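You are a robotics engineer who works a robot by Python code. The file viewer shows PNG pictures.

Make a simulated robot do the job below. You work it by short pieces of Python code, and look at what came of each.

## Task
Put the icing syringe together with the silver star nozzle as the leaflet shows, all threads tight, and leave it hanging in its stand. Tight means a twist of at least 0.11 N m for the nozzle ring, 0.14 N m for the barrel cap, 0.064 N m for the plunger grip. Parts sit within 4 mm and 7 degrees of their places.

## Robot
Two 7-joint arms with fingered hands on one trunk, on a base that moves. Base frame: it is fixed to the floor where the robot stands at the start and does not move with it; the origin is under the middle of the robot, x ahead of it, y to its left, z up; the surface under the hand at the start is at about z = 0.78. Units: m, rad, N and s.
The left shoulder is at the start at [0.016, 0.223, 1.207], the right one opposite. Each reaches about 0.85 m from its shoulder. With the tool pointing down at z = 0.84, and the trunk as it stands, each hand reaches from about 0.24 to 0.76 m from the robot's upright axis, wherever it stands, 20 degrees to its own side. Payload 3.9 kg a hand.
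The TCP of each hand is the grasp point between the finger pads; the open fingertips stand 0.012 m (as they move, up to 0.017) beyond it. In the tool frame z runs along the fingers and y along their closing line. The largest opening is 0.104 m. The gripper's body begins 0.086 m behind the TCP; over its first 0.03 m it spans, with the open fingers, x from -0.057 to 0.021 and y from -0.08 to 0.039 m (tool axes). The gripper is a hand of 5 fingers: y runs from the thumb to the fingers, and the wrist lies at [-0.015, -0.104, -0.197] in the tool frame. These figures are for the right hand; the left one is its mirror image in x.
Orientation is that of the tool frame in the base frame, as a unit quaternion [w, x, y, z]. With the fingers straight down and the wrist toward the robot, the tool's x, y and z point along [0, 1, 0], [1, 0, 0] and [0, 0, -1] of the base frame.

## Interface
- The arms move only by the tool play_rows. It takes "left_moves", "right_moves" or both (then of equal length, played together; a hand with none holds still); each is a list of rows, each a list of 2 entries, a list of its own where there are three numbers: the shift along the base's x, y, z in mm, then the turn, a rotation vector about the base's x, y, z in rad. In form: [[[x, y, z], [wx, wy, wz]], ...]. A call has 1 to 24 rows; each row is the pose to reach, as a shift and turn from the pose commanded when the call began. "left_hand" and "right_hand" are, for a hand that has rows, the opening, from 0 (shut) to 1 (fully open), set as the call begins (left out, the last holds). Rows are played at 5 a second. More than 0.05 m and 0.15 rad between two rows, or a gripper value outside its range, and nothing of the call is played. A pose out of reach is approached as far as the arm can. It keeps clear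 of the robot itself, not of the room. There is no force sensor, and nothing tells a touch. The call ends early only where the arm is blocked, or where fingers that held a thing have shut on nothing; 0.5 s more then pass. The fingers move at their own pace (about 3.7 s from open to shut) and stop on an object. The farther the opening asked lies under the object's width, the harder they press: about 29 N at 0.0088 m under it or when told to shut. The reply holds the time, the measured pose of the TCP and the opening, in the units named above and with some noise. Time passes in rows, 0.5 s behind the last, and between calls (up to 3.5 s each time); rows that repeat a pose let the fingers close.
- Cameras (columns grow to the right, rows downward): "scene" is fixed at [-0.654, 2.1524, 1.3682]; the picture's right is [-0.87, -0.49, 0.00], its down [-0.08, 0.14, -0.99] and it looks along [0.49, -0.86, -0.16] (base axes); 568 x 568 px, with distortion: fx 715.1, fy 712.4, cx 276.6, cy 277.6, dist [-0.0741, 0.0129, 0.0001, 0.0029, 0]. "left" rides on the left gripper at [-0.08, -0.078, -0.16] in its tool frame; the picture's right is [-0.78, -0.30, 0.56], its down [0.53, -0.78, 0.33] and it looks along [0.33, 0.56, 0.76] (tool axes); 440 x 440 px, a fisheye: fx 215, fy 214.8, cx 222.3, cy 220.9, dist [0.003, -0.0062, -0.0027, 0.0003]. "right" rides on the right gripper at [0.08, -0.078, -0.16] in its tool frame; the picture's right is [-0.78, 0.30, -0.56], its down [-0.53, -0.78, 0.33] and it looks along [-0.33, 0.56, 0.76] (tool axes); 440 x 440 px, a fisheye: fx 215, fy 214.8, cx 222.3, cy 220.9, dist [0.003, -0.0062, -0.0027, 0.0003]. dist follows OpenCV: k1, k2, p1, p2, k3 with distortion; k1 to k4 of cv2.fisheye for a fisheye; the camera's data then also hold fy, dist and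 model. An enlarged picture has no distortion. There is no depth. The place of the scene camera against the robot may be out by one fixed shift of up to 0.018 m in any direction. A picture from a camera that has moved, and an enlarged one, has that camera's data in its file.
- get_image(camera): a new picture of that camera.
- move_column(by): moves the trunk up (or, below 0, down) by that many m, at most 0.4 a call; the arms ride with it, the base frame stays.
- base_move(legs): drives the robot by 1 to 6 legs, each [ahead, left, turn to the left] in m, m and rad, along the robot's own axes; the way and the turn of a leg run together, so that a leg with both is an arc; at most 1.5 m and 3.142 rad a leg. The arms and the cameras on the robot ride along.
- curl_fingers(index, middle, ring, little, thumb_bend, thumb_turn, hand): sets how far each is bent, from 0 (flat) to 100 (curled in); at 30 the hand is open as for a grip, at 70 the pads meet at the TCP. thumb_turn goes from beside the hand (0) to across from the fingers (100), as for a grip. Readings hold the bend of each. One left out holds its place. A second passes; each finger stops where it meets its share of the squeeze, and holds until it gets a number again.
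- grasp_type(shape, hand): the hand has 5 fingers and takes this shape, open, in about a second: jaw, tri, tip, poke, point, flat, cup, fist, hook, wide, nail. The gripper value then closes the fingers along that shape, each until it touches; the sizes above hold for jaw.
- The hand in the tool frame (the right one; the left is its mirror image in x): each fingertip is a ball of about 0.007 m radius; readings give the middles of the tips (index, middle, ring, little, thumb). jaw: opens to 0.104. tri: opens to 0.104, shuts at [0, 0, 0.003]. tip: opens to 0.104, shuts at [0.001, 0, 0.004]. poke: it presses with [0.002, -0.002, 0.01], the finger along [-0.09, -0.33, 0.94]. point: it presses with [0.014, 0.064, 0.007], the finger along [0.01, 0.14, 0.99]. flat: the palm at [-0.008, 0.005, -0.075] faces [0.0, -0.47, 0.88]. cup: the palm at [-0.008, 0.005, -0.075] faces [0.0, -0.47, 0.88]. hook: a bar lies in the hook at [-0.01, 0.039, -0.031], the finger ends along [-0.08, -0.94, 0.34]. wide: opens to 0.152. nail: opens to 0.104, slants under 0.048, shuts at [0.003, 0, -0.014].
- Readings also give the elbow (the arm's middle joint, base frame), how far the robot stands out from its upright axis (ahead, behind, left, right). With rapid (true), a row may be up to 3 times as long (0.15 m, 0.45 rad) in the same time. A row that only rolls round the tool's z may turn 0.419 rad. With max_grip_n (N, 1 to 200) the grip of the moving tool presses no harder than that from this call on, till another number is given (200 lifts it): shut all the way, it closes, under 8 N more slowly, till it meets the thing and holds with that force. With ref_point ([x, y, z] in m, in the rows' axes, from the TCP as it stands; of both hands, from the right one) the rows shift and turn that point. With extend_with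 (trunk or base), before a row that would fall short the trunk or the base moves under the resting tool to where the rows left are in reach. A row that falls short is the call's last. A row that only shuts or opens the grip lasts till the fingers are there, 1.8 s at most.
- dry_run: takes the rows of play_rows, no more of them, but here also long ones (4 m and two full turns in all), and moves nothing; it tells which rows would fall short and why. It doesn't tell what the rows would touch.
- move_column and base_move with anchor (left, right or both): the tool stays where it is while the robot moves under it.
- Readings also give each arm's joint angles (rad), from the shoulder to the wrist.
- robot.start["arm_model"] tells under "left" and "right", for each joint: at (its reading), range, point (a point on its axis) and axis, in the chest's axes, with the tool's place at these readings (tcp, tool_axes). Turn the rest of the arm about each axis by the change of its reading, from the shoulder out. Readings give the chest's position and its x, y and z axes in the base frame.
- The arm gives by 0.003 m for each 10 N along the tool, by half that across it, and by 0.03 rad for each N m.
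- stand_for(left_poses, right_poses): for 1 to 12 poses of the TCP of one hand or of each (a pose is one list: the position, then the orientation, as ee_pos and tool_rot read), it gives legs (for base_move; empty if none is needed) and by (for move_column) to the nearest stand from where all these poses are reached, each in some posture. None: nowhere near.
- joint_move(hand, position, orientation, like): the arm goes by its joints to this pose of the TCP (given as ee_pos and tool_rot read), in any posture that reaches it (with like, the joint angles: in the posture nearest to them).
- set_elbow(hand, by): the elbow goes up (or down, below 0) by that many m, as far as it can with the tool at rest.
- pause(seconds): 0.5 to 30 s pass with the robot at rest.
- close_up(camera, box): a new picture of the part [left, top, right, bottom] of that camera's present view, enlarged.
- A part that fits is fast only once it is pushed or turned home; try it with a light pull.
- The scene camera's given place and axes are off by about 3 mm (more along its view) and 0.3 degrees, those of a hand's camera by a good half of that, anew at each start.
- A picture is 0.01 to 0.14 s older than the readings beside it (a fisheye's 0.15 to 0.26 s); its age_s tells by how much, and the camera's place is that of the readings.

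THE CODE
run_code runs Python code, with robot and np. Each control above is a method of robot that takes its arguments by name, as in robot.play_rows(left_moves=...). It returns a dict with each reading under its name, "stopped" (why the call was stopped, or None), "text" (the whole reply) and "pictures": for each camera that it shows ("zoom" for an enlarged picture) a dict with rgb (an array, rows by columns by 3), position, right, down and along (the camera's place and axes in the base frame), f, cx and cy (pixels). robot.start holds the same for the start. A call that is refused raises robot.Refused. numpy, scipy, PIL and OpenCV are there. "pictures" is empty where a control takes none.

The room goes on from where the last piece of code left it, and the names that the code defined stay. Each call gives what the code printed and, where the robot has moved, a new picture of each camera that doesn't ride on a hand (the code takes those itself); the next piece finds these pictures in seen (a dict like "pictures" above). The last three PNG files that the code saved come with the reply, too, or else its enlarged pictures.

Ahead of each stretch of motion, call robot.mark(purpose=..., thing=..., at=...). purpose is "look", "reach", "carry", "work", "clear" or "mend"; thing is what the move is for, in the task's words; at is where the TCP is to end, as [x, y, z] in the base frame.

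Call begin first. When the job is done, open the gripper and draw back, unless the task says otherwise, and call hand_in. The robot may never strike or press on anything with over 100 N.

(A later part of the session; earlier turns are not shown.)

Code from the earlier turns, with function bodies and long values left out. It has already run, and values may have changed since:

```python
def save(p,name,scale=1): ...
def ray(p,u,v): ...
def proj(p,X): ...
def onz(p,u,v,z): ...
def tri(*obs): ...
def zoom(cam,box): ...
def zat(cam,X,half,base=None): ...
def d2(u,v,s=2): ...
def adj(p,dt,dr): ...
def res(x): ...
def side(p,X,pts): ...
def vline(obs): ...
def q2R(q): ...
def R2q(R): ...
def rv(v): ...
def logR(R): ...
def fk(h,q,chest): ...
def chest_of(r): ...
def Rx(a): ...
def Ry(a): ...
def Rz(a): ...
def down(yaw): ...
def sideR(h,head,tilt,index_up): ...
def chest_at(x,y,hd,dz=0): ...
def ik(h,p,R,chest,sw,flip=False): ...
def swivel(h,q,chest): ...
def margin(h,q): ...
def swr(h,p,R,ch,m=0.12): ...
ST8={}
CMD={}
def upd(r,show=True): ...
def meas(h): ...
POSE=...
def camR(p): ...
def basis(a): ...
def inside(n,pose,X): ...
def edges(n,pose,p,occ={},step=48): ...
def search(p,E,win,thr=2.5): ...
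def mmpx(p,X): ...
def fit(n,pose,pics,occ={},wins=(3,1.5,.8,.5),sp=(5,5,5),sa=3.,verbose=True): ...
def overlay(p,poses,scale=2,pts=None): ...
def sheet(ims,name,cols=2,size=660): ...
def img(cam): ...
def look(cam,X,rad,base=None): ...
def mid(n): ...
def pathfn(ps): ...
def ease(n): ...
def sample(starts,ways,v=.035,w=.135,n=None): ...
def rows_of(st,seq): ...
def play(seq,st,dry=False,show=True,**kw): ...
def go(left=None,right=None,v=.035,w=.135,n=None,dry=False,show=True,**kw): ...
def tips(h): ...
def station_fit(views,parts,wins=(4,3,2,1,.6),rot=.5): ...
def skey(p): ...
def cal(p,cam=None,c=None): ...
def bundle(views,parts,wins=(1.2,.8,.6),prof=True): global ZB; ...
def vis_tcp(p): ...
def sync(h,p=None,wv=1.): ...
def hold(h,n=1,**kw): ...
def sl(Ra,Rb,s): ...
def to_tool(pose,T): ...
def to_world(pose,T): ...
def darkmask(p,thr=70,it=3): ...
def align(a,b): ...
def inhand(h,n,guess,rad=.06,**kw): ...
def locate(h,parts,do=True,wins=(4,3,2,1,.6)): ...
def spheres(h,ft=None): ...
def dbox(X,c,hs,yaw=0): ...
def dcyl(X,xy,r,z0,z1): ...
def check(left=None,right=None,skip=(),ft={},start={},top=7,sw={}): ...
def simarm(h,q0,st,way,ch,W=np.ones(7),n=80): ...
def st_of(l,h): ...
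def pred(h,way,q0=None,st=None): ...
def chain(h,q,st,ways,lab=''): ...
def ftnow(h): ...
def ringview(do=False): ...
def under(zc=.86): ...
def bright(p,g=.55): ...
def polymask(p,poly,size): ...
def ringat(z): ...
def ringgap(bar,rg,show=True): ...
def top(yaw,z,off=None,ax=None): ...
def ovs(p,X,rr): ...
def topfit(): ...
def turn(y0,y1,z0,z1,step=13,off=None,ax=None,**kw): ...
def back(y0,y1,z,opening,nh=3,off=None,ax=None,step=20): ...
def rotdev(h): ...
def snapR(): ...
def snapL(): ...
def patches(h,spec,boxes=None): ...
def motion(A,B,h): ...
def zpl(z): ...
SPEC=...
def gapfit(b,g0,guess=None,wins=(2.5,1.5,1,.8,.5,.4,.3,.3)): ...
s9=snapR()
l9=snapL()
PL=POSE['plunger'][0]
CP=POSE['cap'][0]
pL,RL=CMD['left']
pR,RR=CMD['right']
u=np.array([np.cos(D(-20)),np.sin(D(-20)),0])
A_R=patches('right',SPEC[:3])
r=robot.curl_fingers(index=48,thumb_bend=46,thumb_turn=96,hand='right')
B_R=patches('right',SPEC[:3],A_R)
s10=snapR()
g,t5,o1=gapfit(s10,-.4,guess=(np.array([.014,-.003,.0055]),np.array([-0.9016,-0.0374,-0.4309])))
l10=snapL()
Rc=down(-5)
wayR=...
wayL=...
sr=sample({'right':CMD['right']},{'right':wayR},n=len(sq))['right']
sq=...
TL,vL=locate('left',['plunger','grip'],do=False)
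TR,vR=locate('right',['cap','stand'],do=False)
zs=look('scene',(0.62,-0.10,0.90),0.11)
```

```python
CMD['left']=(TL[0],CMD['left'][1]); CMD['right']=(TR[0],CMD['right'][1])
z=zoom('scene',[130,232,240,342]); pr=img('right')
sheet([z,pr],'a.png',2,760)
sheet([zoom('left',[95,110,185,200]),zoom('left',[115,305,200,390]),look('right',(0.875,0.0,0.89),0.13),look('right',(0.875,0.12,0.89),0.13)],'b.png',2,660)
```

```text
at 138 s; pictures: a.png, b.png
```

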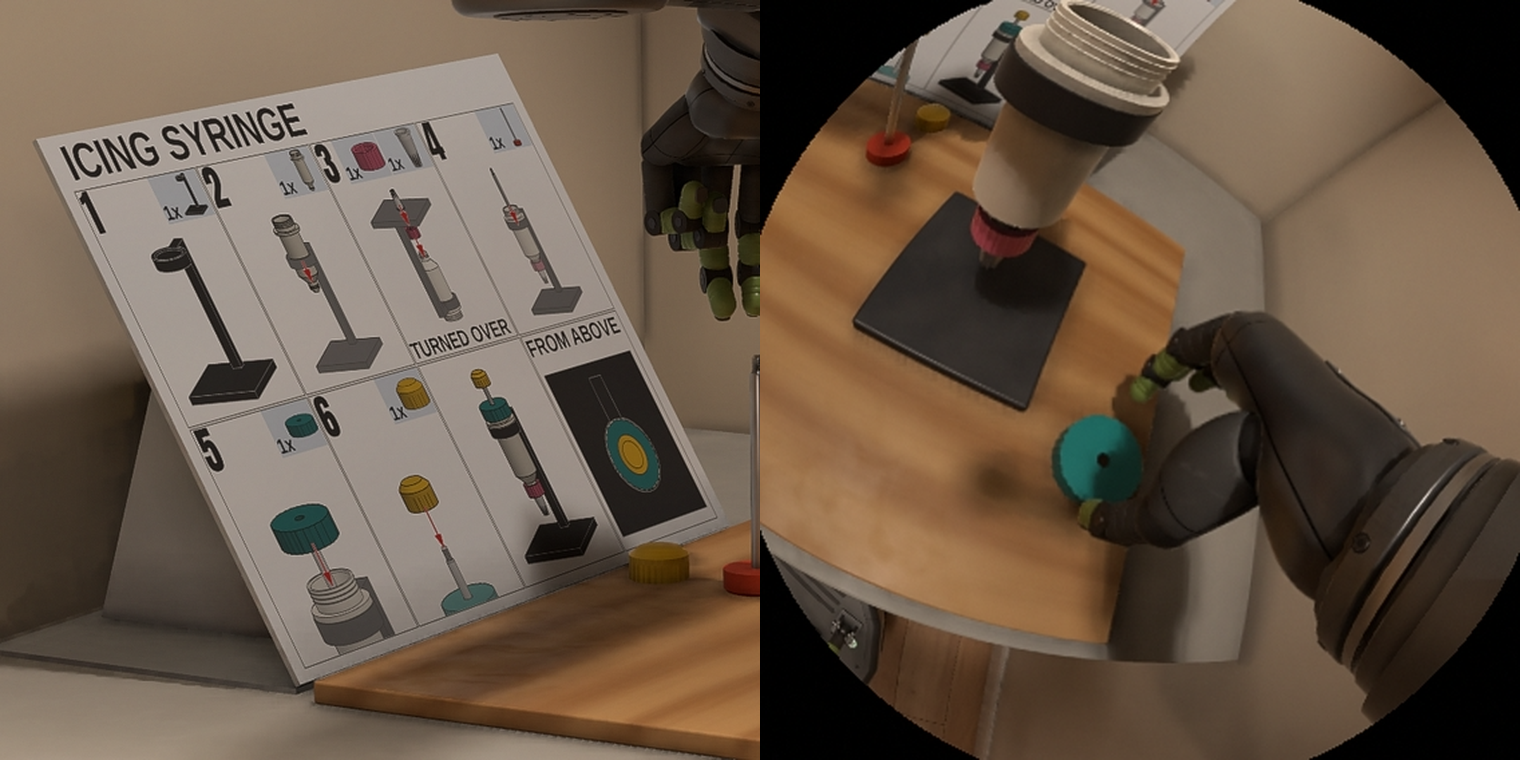

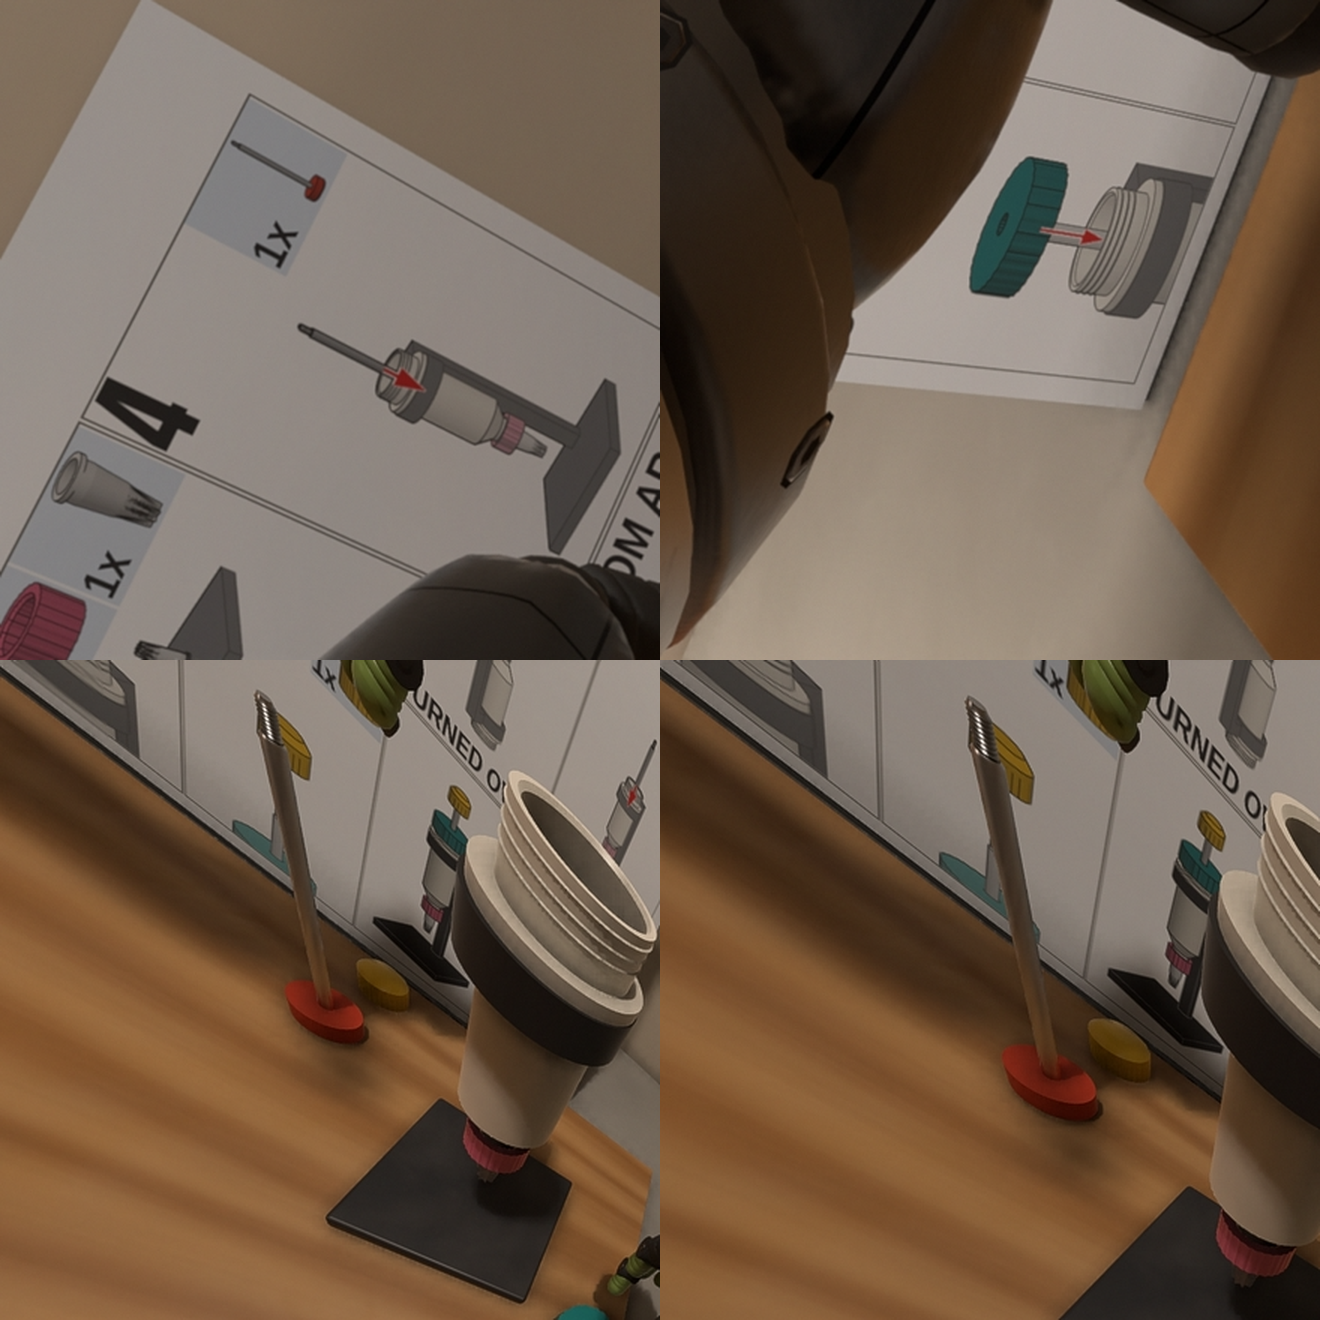

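```python
robot.mark(purpose='reach',thing='plunger and barrel cap',at=[float(PL[0]),float(PL[1]),.9035])
r=robot.grasp_type(shape='tri',hand='right'); upd(r,False); print(r['right_fingertips'])
gL=top(-40,.9035,np.array([-.0003,.001,0]),PL); gR=top(-5,.8082,np.array([.0003,-.002,0]),CP)
go(left=[gL],right=[gR],n=5,left_hand=.2,right_hand=.66)
print(ST8['left_fingertips'],ST8['right_fingertips'])
tp,o1=inhand('left','plunger',to_tool(POSE['plunger'],CMD['left']),.05,f=1.3,sp=(3,3,3),sa=1)
tc,o2=inhand('right','cap',to_tool(POSE['cap'],CMD['right']),.055,sp=(3,3,3),sa=1)
sheet([o1,o2,look('scene',PL+[0,0,.1],.05),look('scene',CP+[0,0,.02],.06)],'a.png',2,660)
```

```text
[[0.0089, 0.0574, 0.0034], [-0.0089, 0.0598, 0.0039], [-0.0252, -0.0069, -0.0518], [-0.0367, -0.0091, -0.0571], [-0.0003, -0.06, 0.0014]]
L [0.6956, 0.043, 0.9026] w 0.0198 q [1.433, 0.586, -1.684, 1.682, 0.911, -0.932, 0.92] el [0.5554, 0.4099, 1.1566] sw 93
R [0.5601, -0.2175, 0.8078] w 0.0698 q [0.337, 0.593, -0.485, 1.845, 0.452, -1.21, 0.382] el [0.164, -0.2912, 0.9469] sw 45
  left err mm [-1.2  1.3 -0.9] deg [ 0.06  0.41 -0.1 ] rows 5
  right err mm [ 1.8 -0.6 -0.4] deg [ 0.   -0.   -0.11] rows 5
[[-0.0092, 0.0179, 0.0042], [0.0089, 0.0181, 0.0046], [0.0252, -0.0074, -0.0557], [0.0355, -0.008, -0.0618], [-0.0004, -0.0188, 0.0033]] [[0.0092, 0.0413, 0.0035], [-0.0087, 0.0416, 0.0035], [-0.025, -0.0067, -0.0558], [-0.0377, -0.0087, -0.0618], [-0.0005, -0.0427, 0.0034]]
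plunger o [0.6965 0.0404 0.7932] a [-0.0011  0.0009  1.    ] n [273] rms 0.43 d mm [ 1.6257 -0.8448 -0.5785]
  in left [  0.1044   2.7908 110.2047] [-0.0048 -0.0072 -1.    ]
cap o [ 0.5605 -0.2151  0.796 ] a [0.0003 0.0013 1.    ] n [41] rms 0.66 d mm [3.2332 0.5966 1.3855]
  in right [ 1.1771  1.1683 12.9523] [ 0.0011 -0.     -1.    ]
at 141 s; pictures: scene, a.png
```

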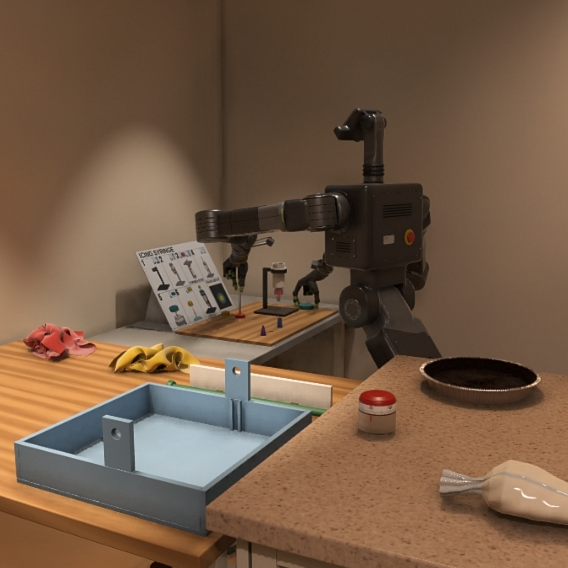

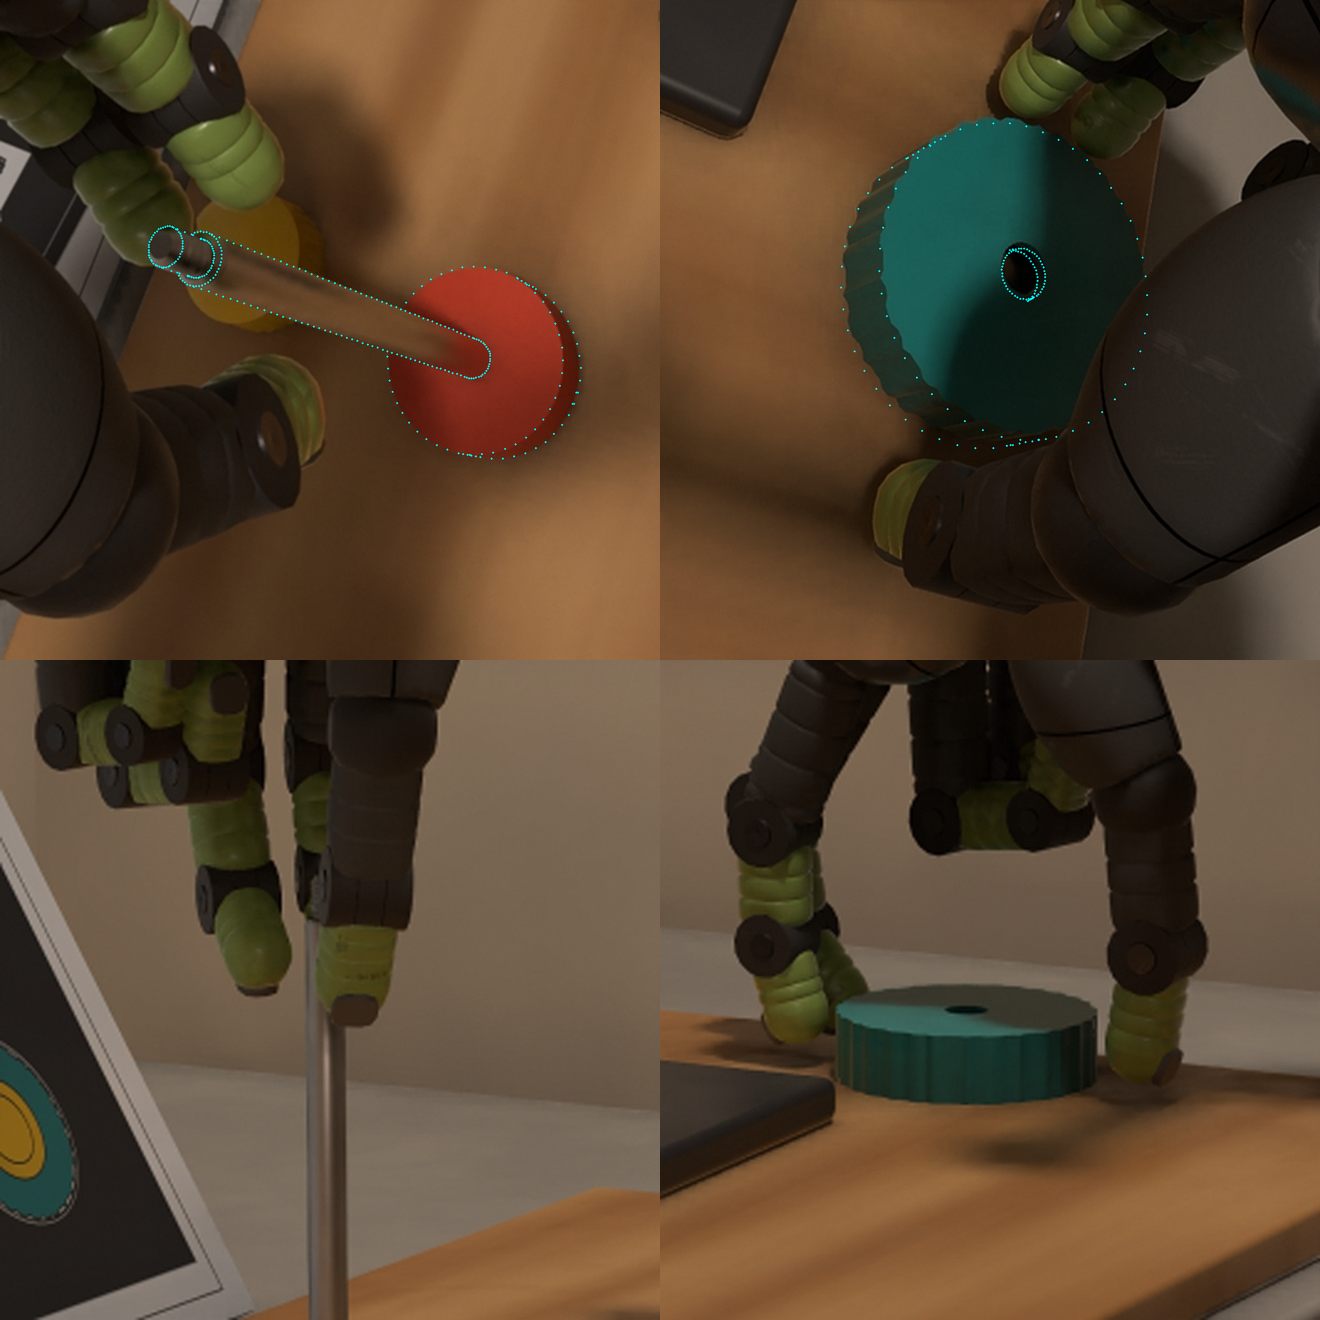

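```python
r=robot.play_rows(left_moves=[[[0,0,0],[0,0,0]]],right_moves=[[[0,0,0],[0,0,0]]],left_hand=0,right_hand=0,max_grip_n=8); upd(r)
print(r['t'],ST8['left_fingertips'],ST8['right_fingertips'])
tp,o1=inhand('left','plunger',tp,.05,f=1.3,sp=(3,3,3),sa=2)
tc,o2=inhand('right','cap',(np.array([.0005,-.001,.0135]),np.array([0,0,-1.])),.055,sp=(3,3,3),sa=1)
sheet([o1,o2,look('scene',PL+[0,0,.07],.08),look('scene',CP+[0,0,.02],.06)],'a.png',2,660)
```

```text
L [0.6958, 0.0433, 0.9027] w 0.0003 q [1.433, 0.586, -1.684, 1.682, 0.911, -0.932, 0.918] el [0.5554, 0.4099, 1.1566] sw 93
R [0.5602, -0.2175, 0.8082] w 0.0484 q [0.337, 0.593, -0.485, 1.845, 0.452, -1.21, 0.382] el [0.164, -0.2912, 0.9469] sw 45
142.4 [[-0.0088, 0.0066, 0.0047], [0.0078, 0.0079, 0.0037], [0.0253, -0.0071, -0.0625], [0.0358, -0.0063, -0.067], [0.0, -0.0047, 0.0036]] [[0.0086, 0.0301, 0.0033], [-0.0089, 0.0297, 0.0045], [-0.0257, -0.0068, -0.0605], [-0.0361, -0.0086, -0.066], [0.0016, -0.0351, 0.0032]]
plunger o [0.6963 0.0442 0.7928] a [ 0.002  -0.0309  0.9995] n [241] rms 0.41 d mm [-0.5635  3.4387 -0.4838]
  in left [  2.3745   0.1482 110.6938] [-0.0269  0.0156 -0.9995]
cap o [ 0.5578 -0.2144  0.7949] a [-0.0004 -0.0009  1.    ] n [79] rms 0.50 d mm [-0.6565  1.1595 -0.9741]
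  in right [ 1.5977 -1.7562 14.4734] [-0.0012  0.0002 -1.    ]
at 142 s; pictures: scene, a.png
```

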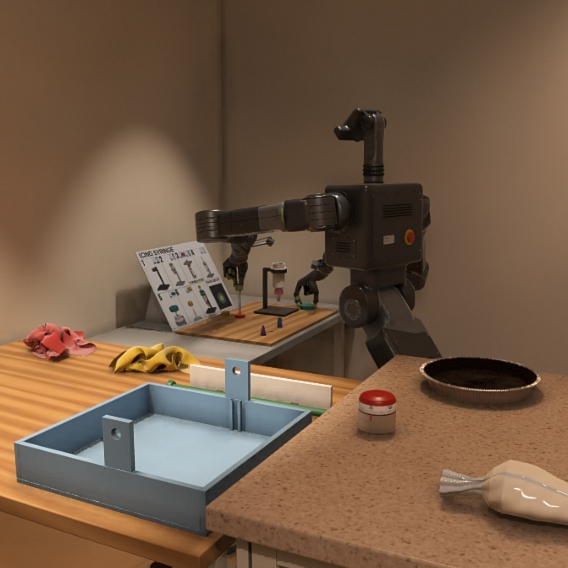

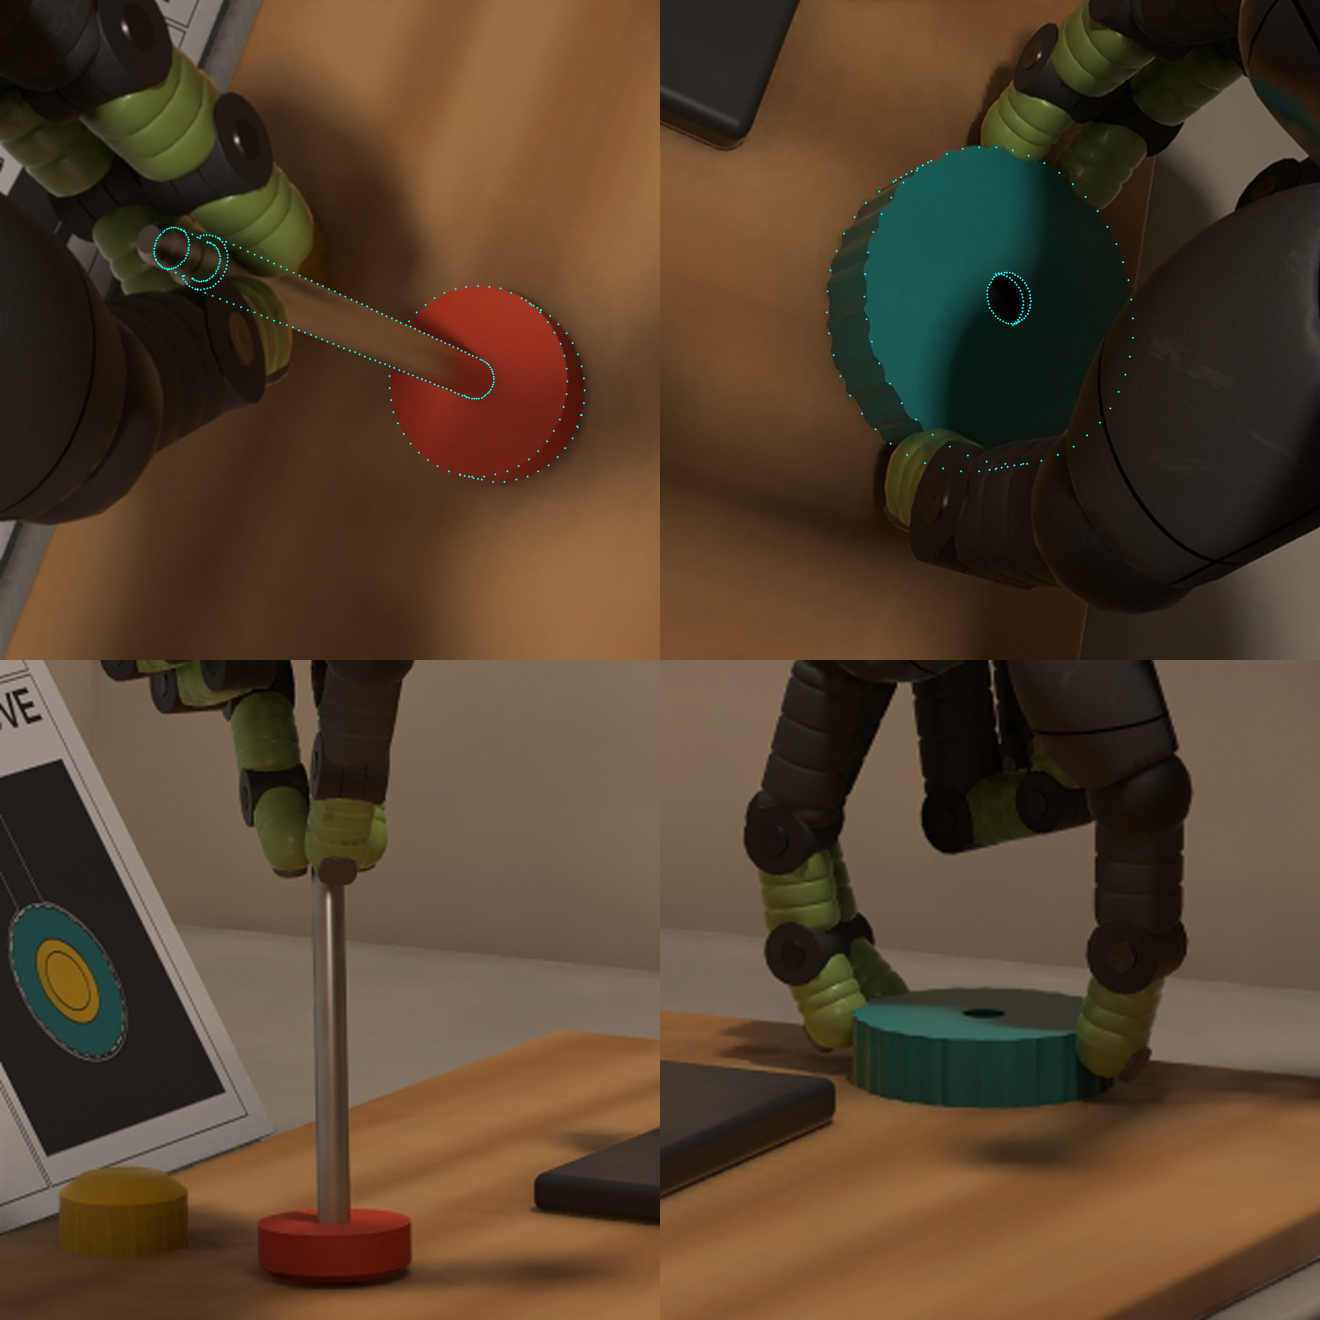

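```python
robot.mark(purpose='carry',thing='plunger',at=[.6184,-.1018,1.005])
go(left=[(gL[0]+[0,0,.05],down(-39))],n=4)
print(ST8['left_fingertips'])
tp,o1=inhand('left','plunger',(np.array([.001,-.002,.110]),np.array([-.01,.04,-.999])),.05,f=1.3,sp=(5,5,3),sa=3,wins=(5,3,2,1,.6))
sheet([o1,look('scene',PL+[0,0,.12],.08)],'a.png',2,660)
```

```text
L [0.6962, 0.043, 0.9514] w 0.0003 q [1.52, 0.6, -1.656, 1.723, 1.002, -1.009, 0.909] el [0.5572, 0.4149, 1.1867] sw 93
R [0.5601, -0.2175, 0.8082] w 0.0476 q [0.337, 0.593, -0.485, 1.841, 0.45, -1.208, 0.382] el [0.1653, -0.2912, 0.9503] sw 45
  left err mm [-0.6  1.3 -2.1] deg [-0.04  0.36 -0.07] rows 4
[[-0.0088, 0.0025, 0.0031], [0.0089, 0.0037, 0.0023], [0.0245, -0.005, -0.0655], [0.0364, -0.0052, -0.0699], [-0.0003, 0.0005, 0.0016]]
plunger o [0.6974 0.0456 0.8425] a [ 0.0179 -0.0548  0.9982] n [217] rms 0.54 d mm [3.5632 0.6641 0.0299]
  in left [  3.7616   0.3472 109.9465] [-0.0337  0.0413 -0.9984]
at 144 s; pictures: scene, a.png
```

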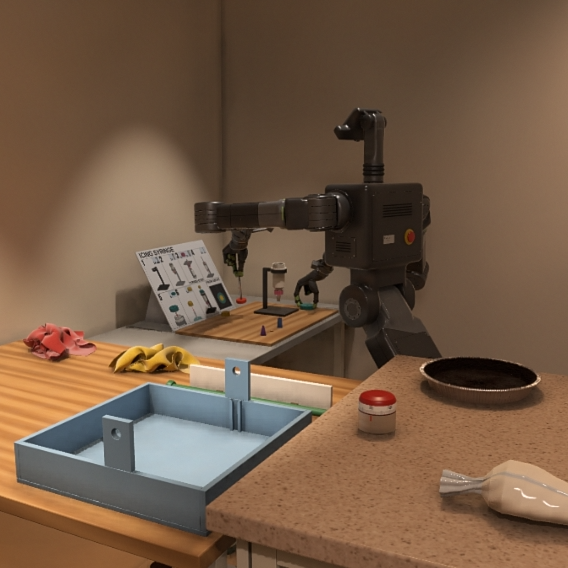

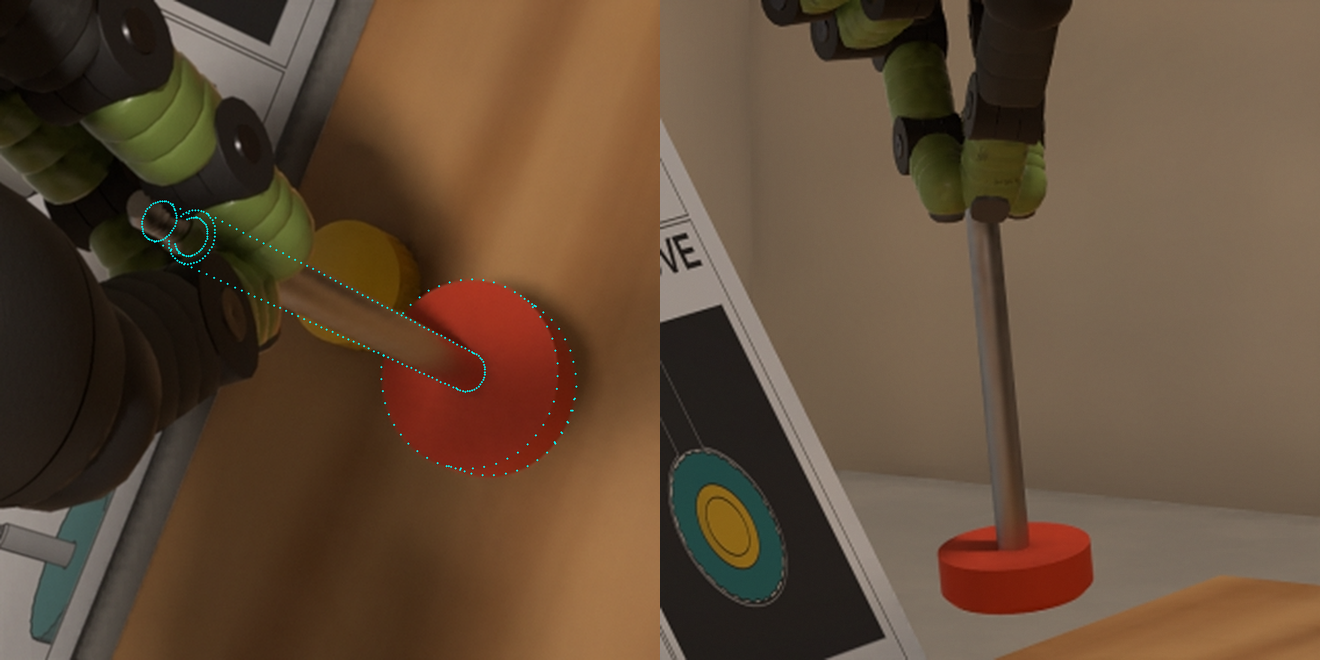

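```python
def plfit(tp,show=True,extra=None,wins=(4,3,2,1,.6)):
    r=robot.get_image(camera='left'); print(r.get('t'),r.get('left_fingertips'))
    p0=img('left'); T=vis_tcp(p0); pw=to_world(tp,T); c=pw[0]+pw[1]*.06
    vs=[look('left',pw[0]+pw[1]*.08,.05,p0),look('scene',c,.085)]
    if extra: vs.append(look('right',c,.085))
    f=fit('plunger',pw,vs,{'barrel':POSE['barrel']},wins=wins,sp=(5,5,3),sa=3); t=to_tool(f,T); print('in hand',t[0]*1e3,t[1],'at tips',(t[0]+t[1]*(t[0][2]-.003)/-t[1][2])*1e3)
    if show: sheet([overlay(v,{'plunger':f,'barrel':POSE['barrel']}) for v in vs]+[look('left',T[0],.025,p0)],'a.png',2,660)
    return t,f,T
tp2,fw,T=plfit((np.array([.003,-.002,.110]),np.array([-.025,.08,-.9965])))
```

```text
None None
plunger o [0.6957 0.0455 0.8467] a [ 0.0347 -0.0619  0.9975] n [232, 143] rms 0.60 d mm [ 0.6593 -1.0119  4.1746]
in hand [  2.6199  -0.8802 105.8182] [-0.0286  0.0588 -0.9979] at tips [-0.3264  5.1805  3.    ]
at 144 s; pictures: a.png
```

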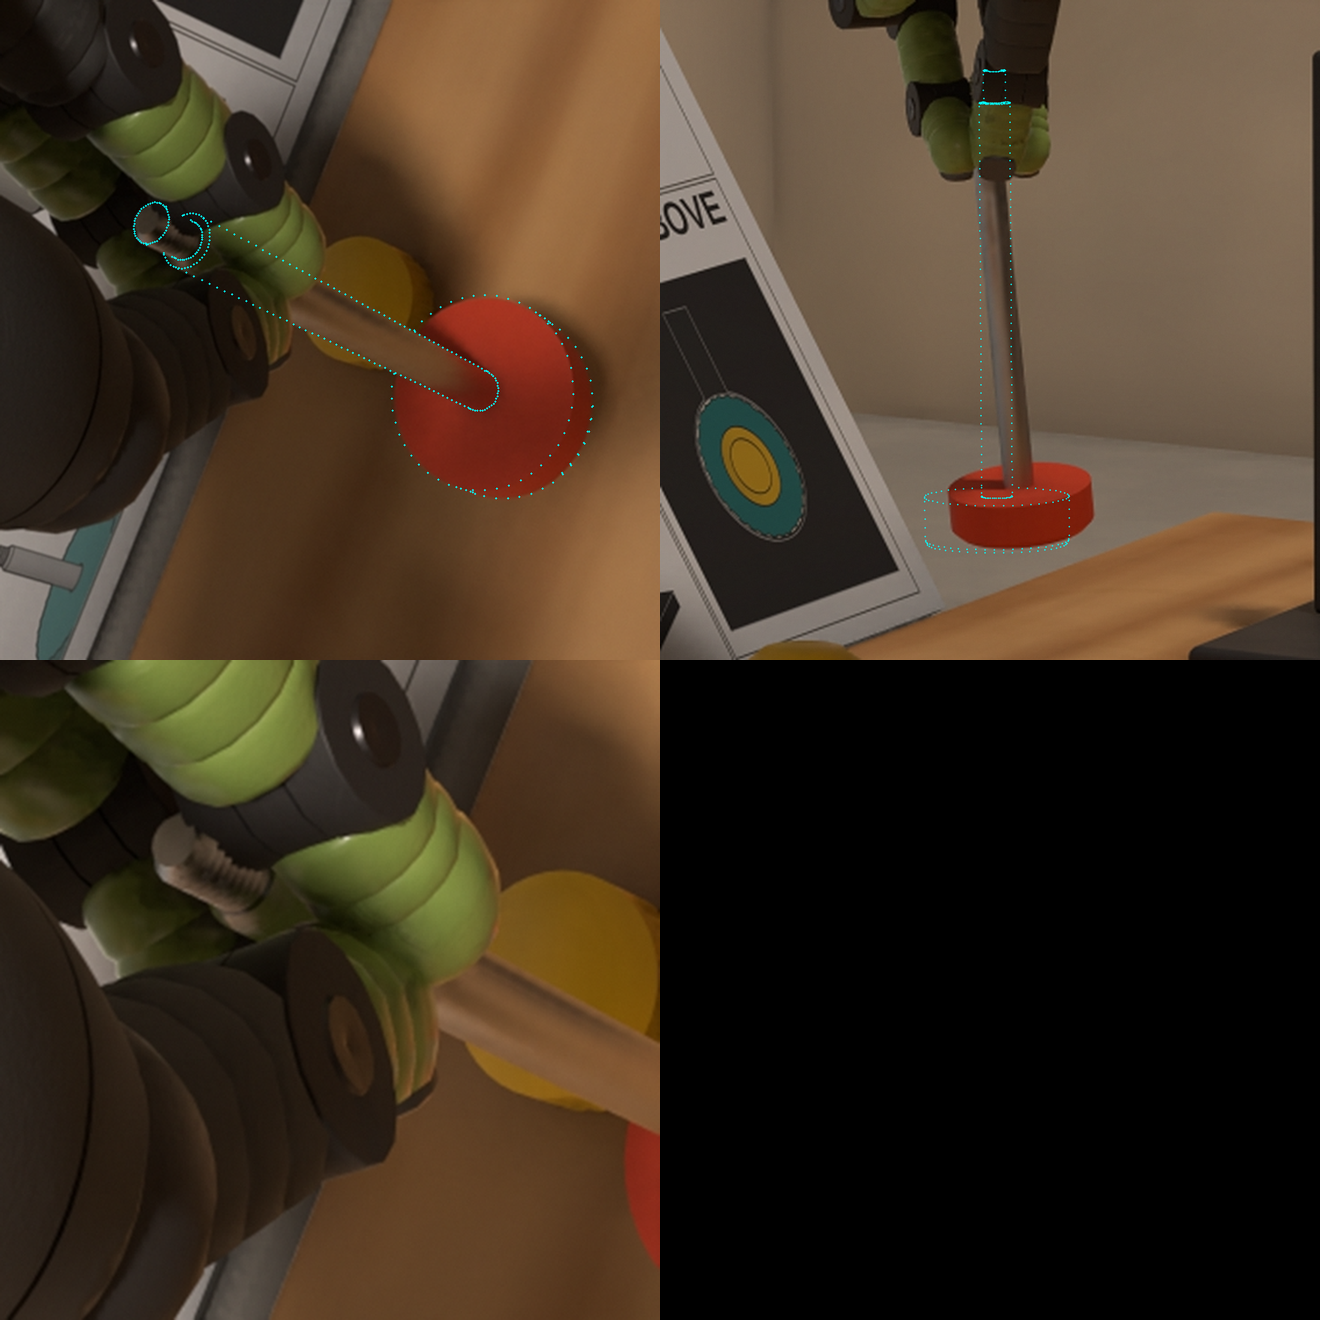

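```python
r=robot.pause(seconds=.5); upd(r,False); print(r['t'],r['left_fingertips'],r['left_bend'],r['right_fingertips'])
p0=img('left'); T=vis_tcp(p0); c=T[0]-[0,0,.05]
sheet([look('left',c+[0,0,.02],.06,p0),look('scene',c,.085),look('left',T[0],.025,p0),look('right',c,.085)],'a.png',2,660)
```

```text
144.2 [[-0.009, 0.0044, 0.0045], [0.0086, 0.005, 0.0028], [0.0245, -0.005, -0.0655], [0.0364, -0.0052, -0.0699], [-0.0003, 0.0005, 0.0016]] [70.0, 71.0, 100.0, 100.0, 70.0, 100.0] [[0.0094, 0.0302, 0.0053], [-0.0089, 0.0297, 0.0045], [-0.0248, -0.0042, -0.0653], [-0.0373, -0.0052, -0.0708], [-0.0008, -0.0352, 0.0029]]
at 144 s; pictures: scene, a.png
```

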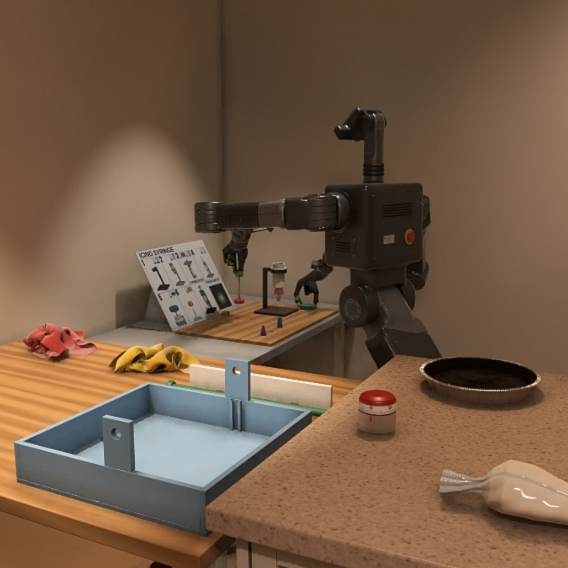

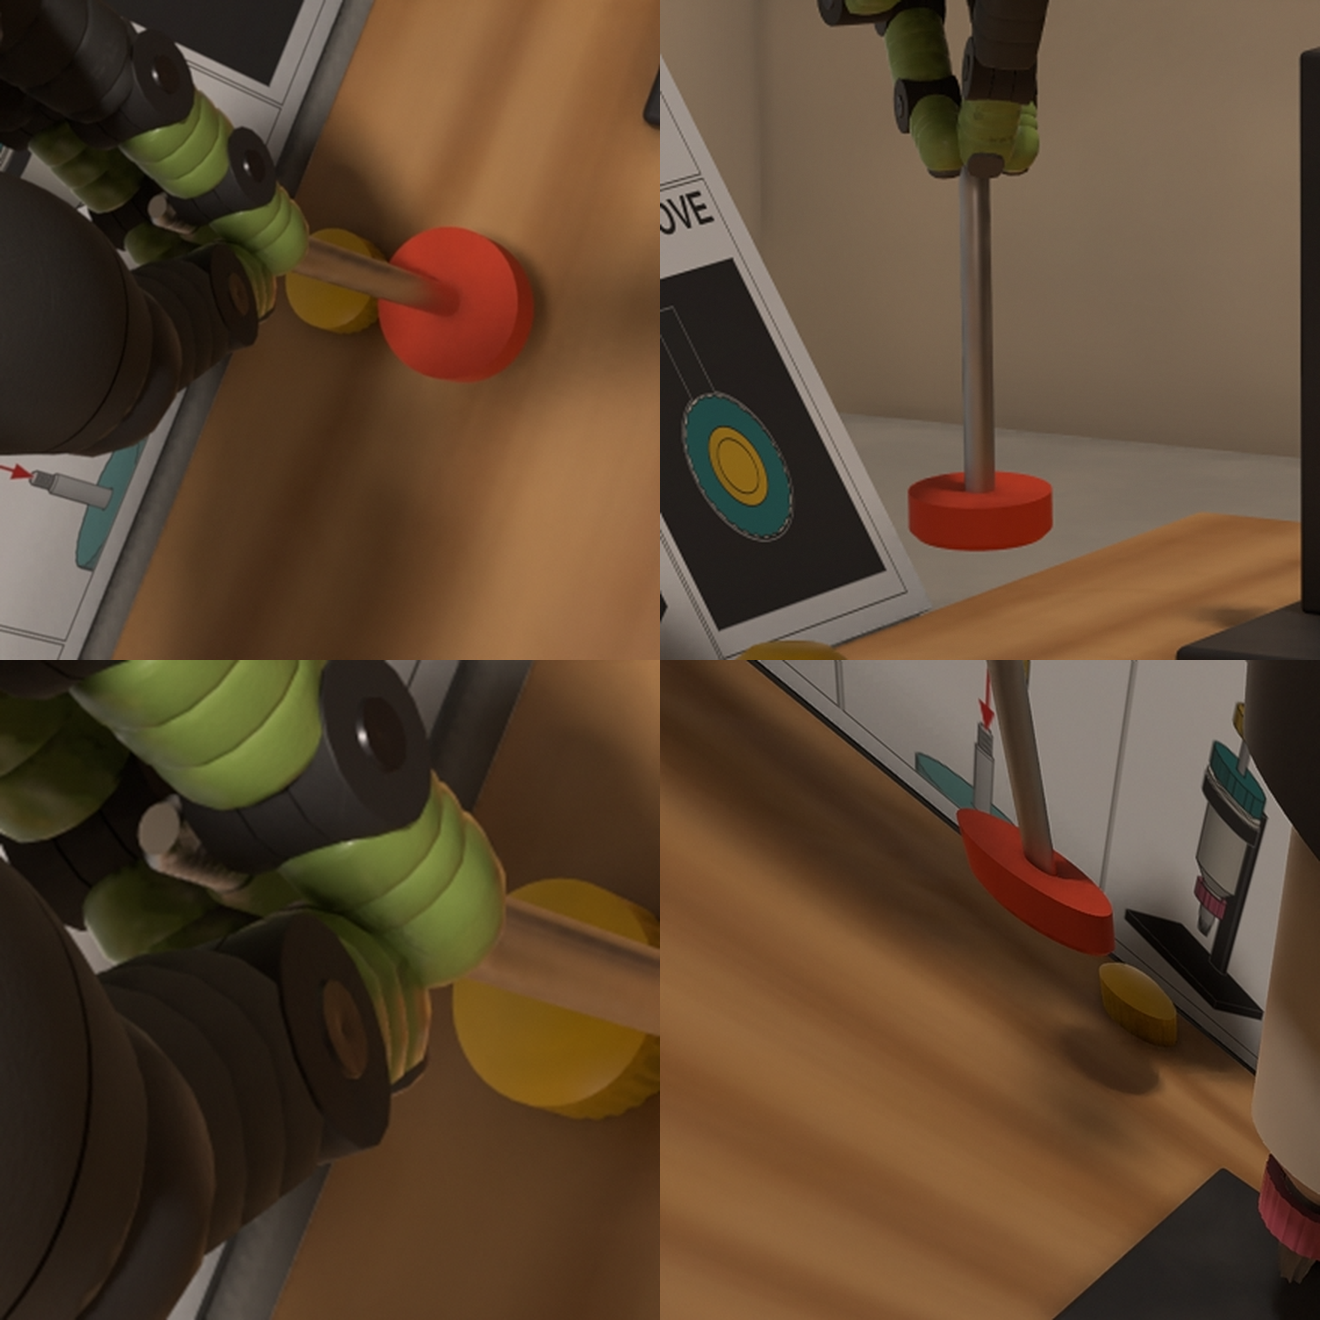

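```python
tp2,fw,T=plfit((np.array([.001,.012,.108]),np.array([-.01,-.03,-.9995])),extra=True)
tp3,fw,T=plfit(tp2,extra=True)
```

```text
None None
plunger o [0.7061 0.0311 0.8455] a [-0.0122  0.0347  0.9993] n [120, 210, 46] rms 0.56 d mm [ 1.0898 -2.4977  1.4082]
in hand [ -0.2528  14.413  106.5797] [ 0.0158 -0.0381 -0.9991] at tips [ 1.3882 10.4651  3.    ]
None None
plunger o [0.7062 0.0311 0.8455] a [-0.0123  0.0336  0.9994] n [134, 222, 48] rms 0.58 d mm [0.0363 0.0168 0.0487]
in hand [ -0.217   14.4302 106.5308] [ 0.0149 -0.0375 -0.9992] at tips [ 1.331  10.5434  3.    ]
at 144 s; pictures: a.png
```

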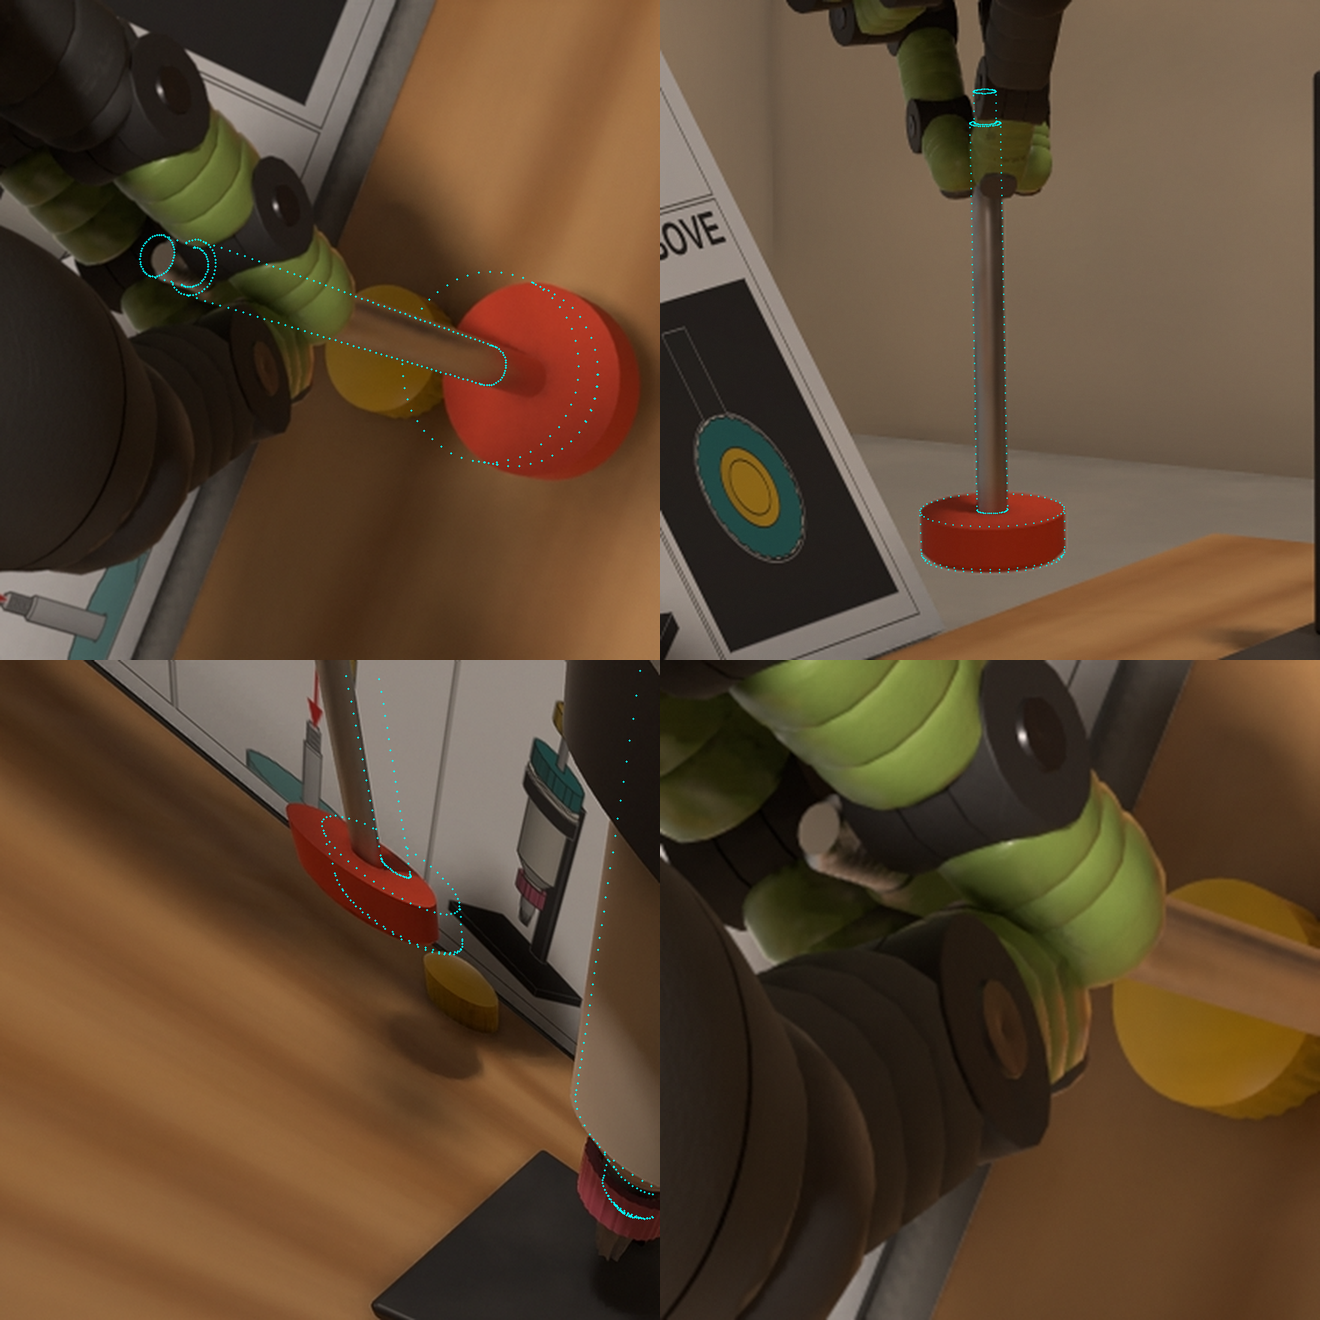

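```python
cS=np.array([.70,.04,.895]); a0=look('scene',cS,.075); b0=look('left',T[0],.025)
r=robot.pause(seconds=1.); upd(r,False); print(r['t'],r['left_fingertips'],r['left_bend'])
a1=look('scene',cS,.075); b1=look('left',T[0],.025)
sheet([a0,a1,b0,b1],'b.png',2,660)
tp4,fw,T=plfit((np.array([-.002,.012,.107]),np.array([.025,-.02,-.9995])),extra=True)
```

```text
145.2 [[-0.009, 0.0044, 0.0045], [0.0086, 0.005, 0.0028], [0.0245, -0.005, -0.0655], [0.0364, -0.0052, -0.0699], [-0.0003, 0.0005, 0.0016]] [70.0, 71.0, 100.0, 100.0, 70.0, 100.0]
None None
plunger o [0.7026 0.0325 0.8449] a [0.0161 0.0241 0.9996] n [75, 218, 113] rms 0.53 d mm [-0.5482  1.3433 -0.0582]
in hand [ -1.3047  10.7269 107.0643] [ 0.0254 -0.0095 -0.9996] at tips [1.341  9.7385 3.    ]
at 145 s; pictures: scene, b.png, a.png
```

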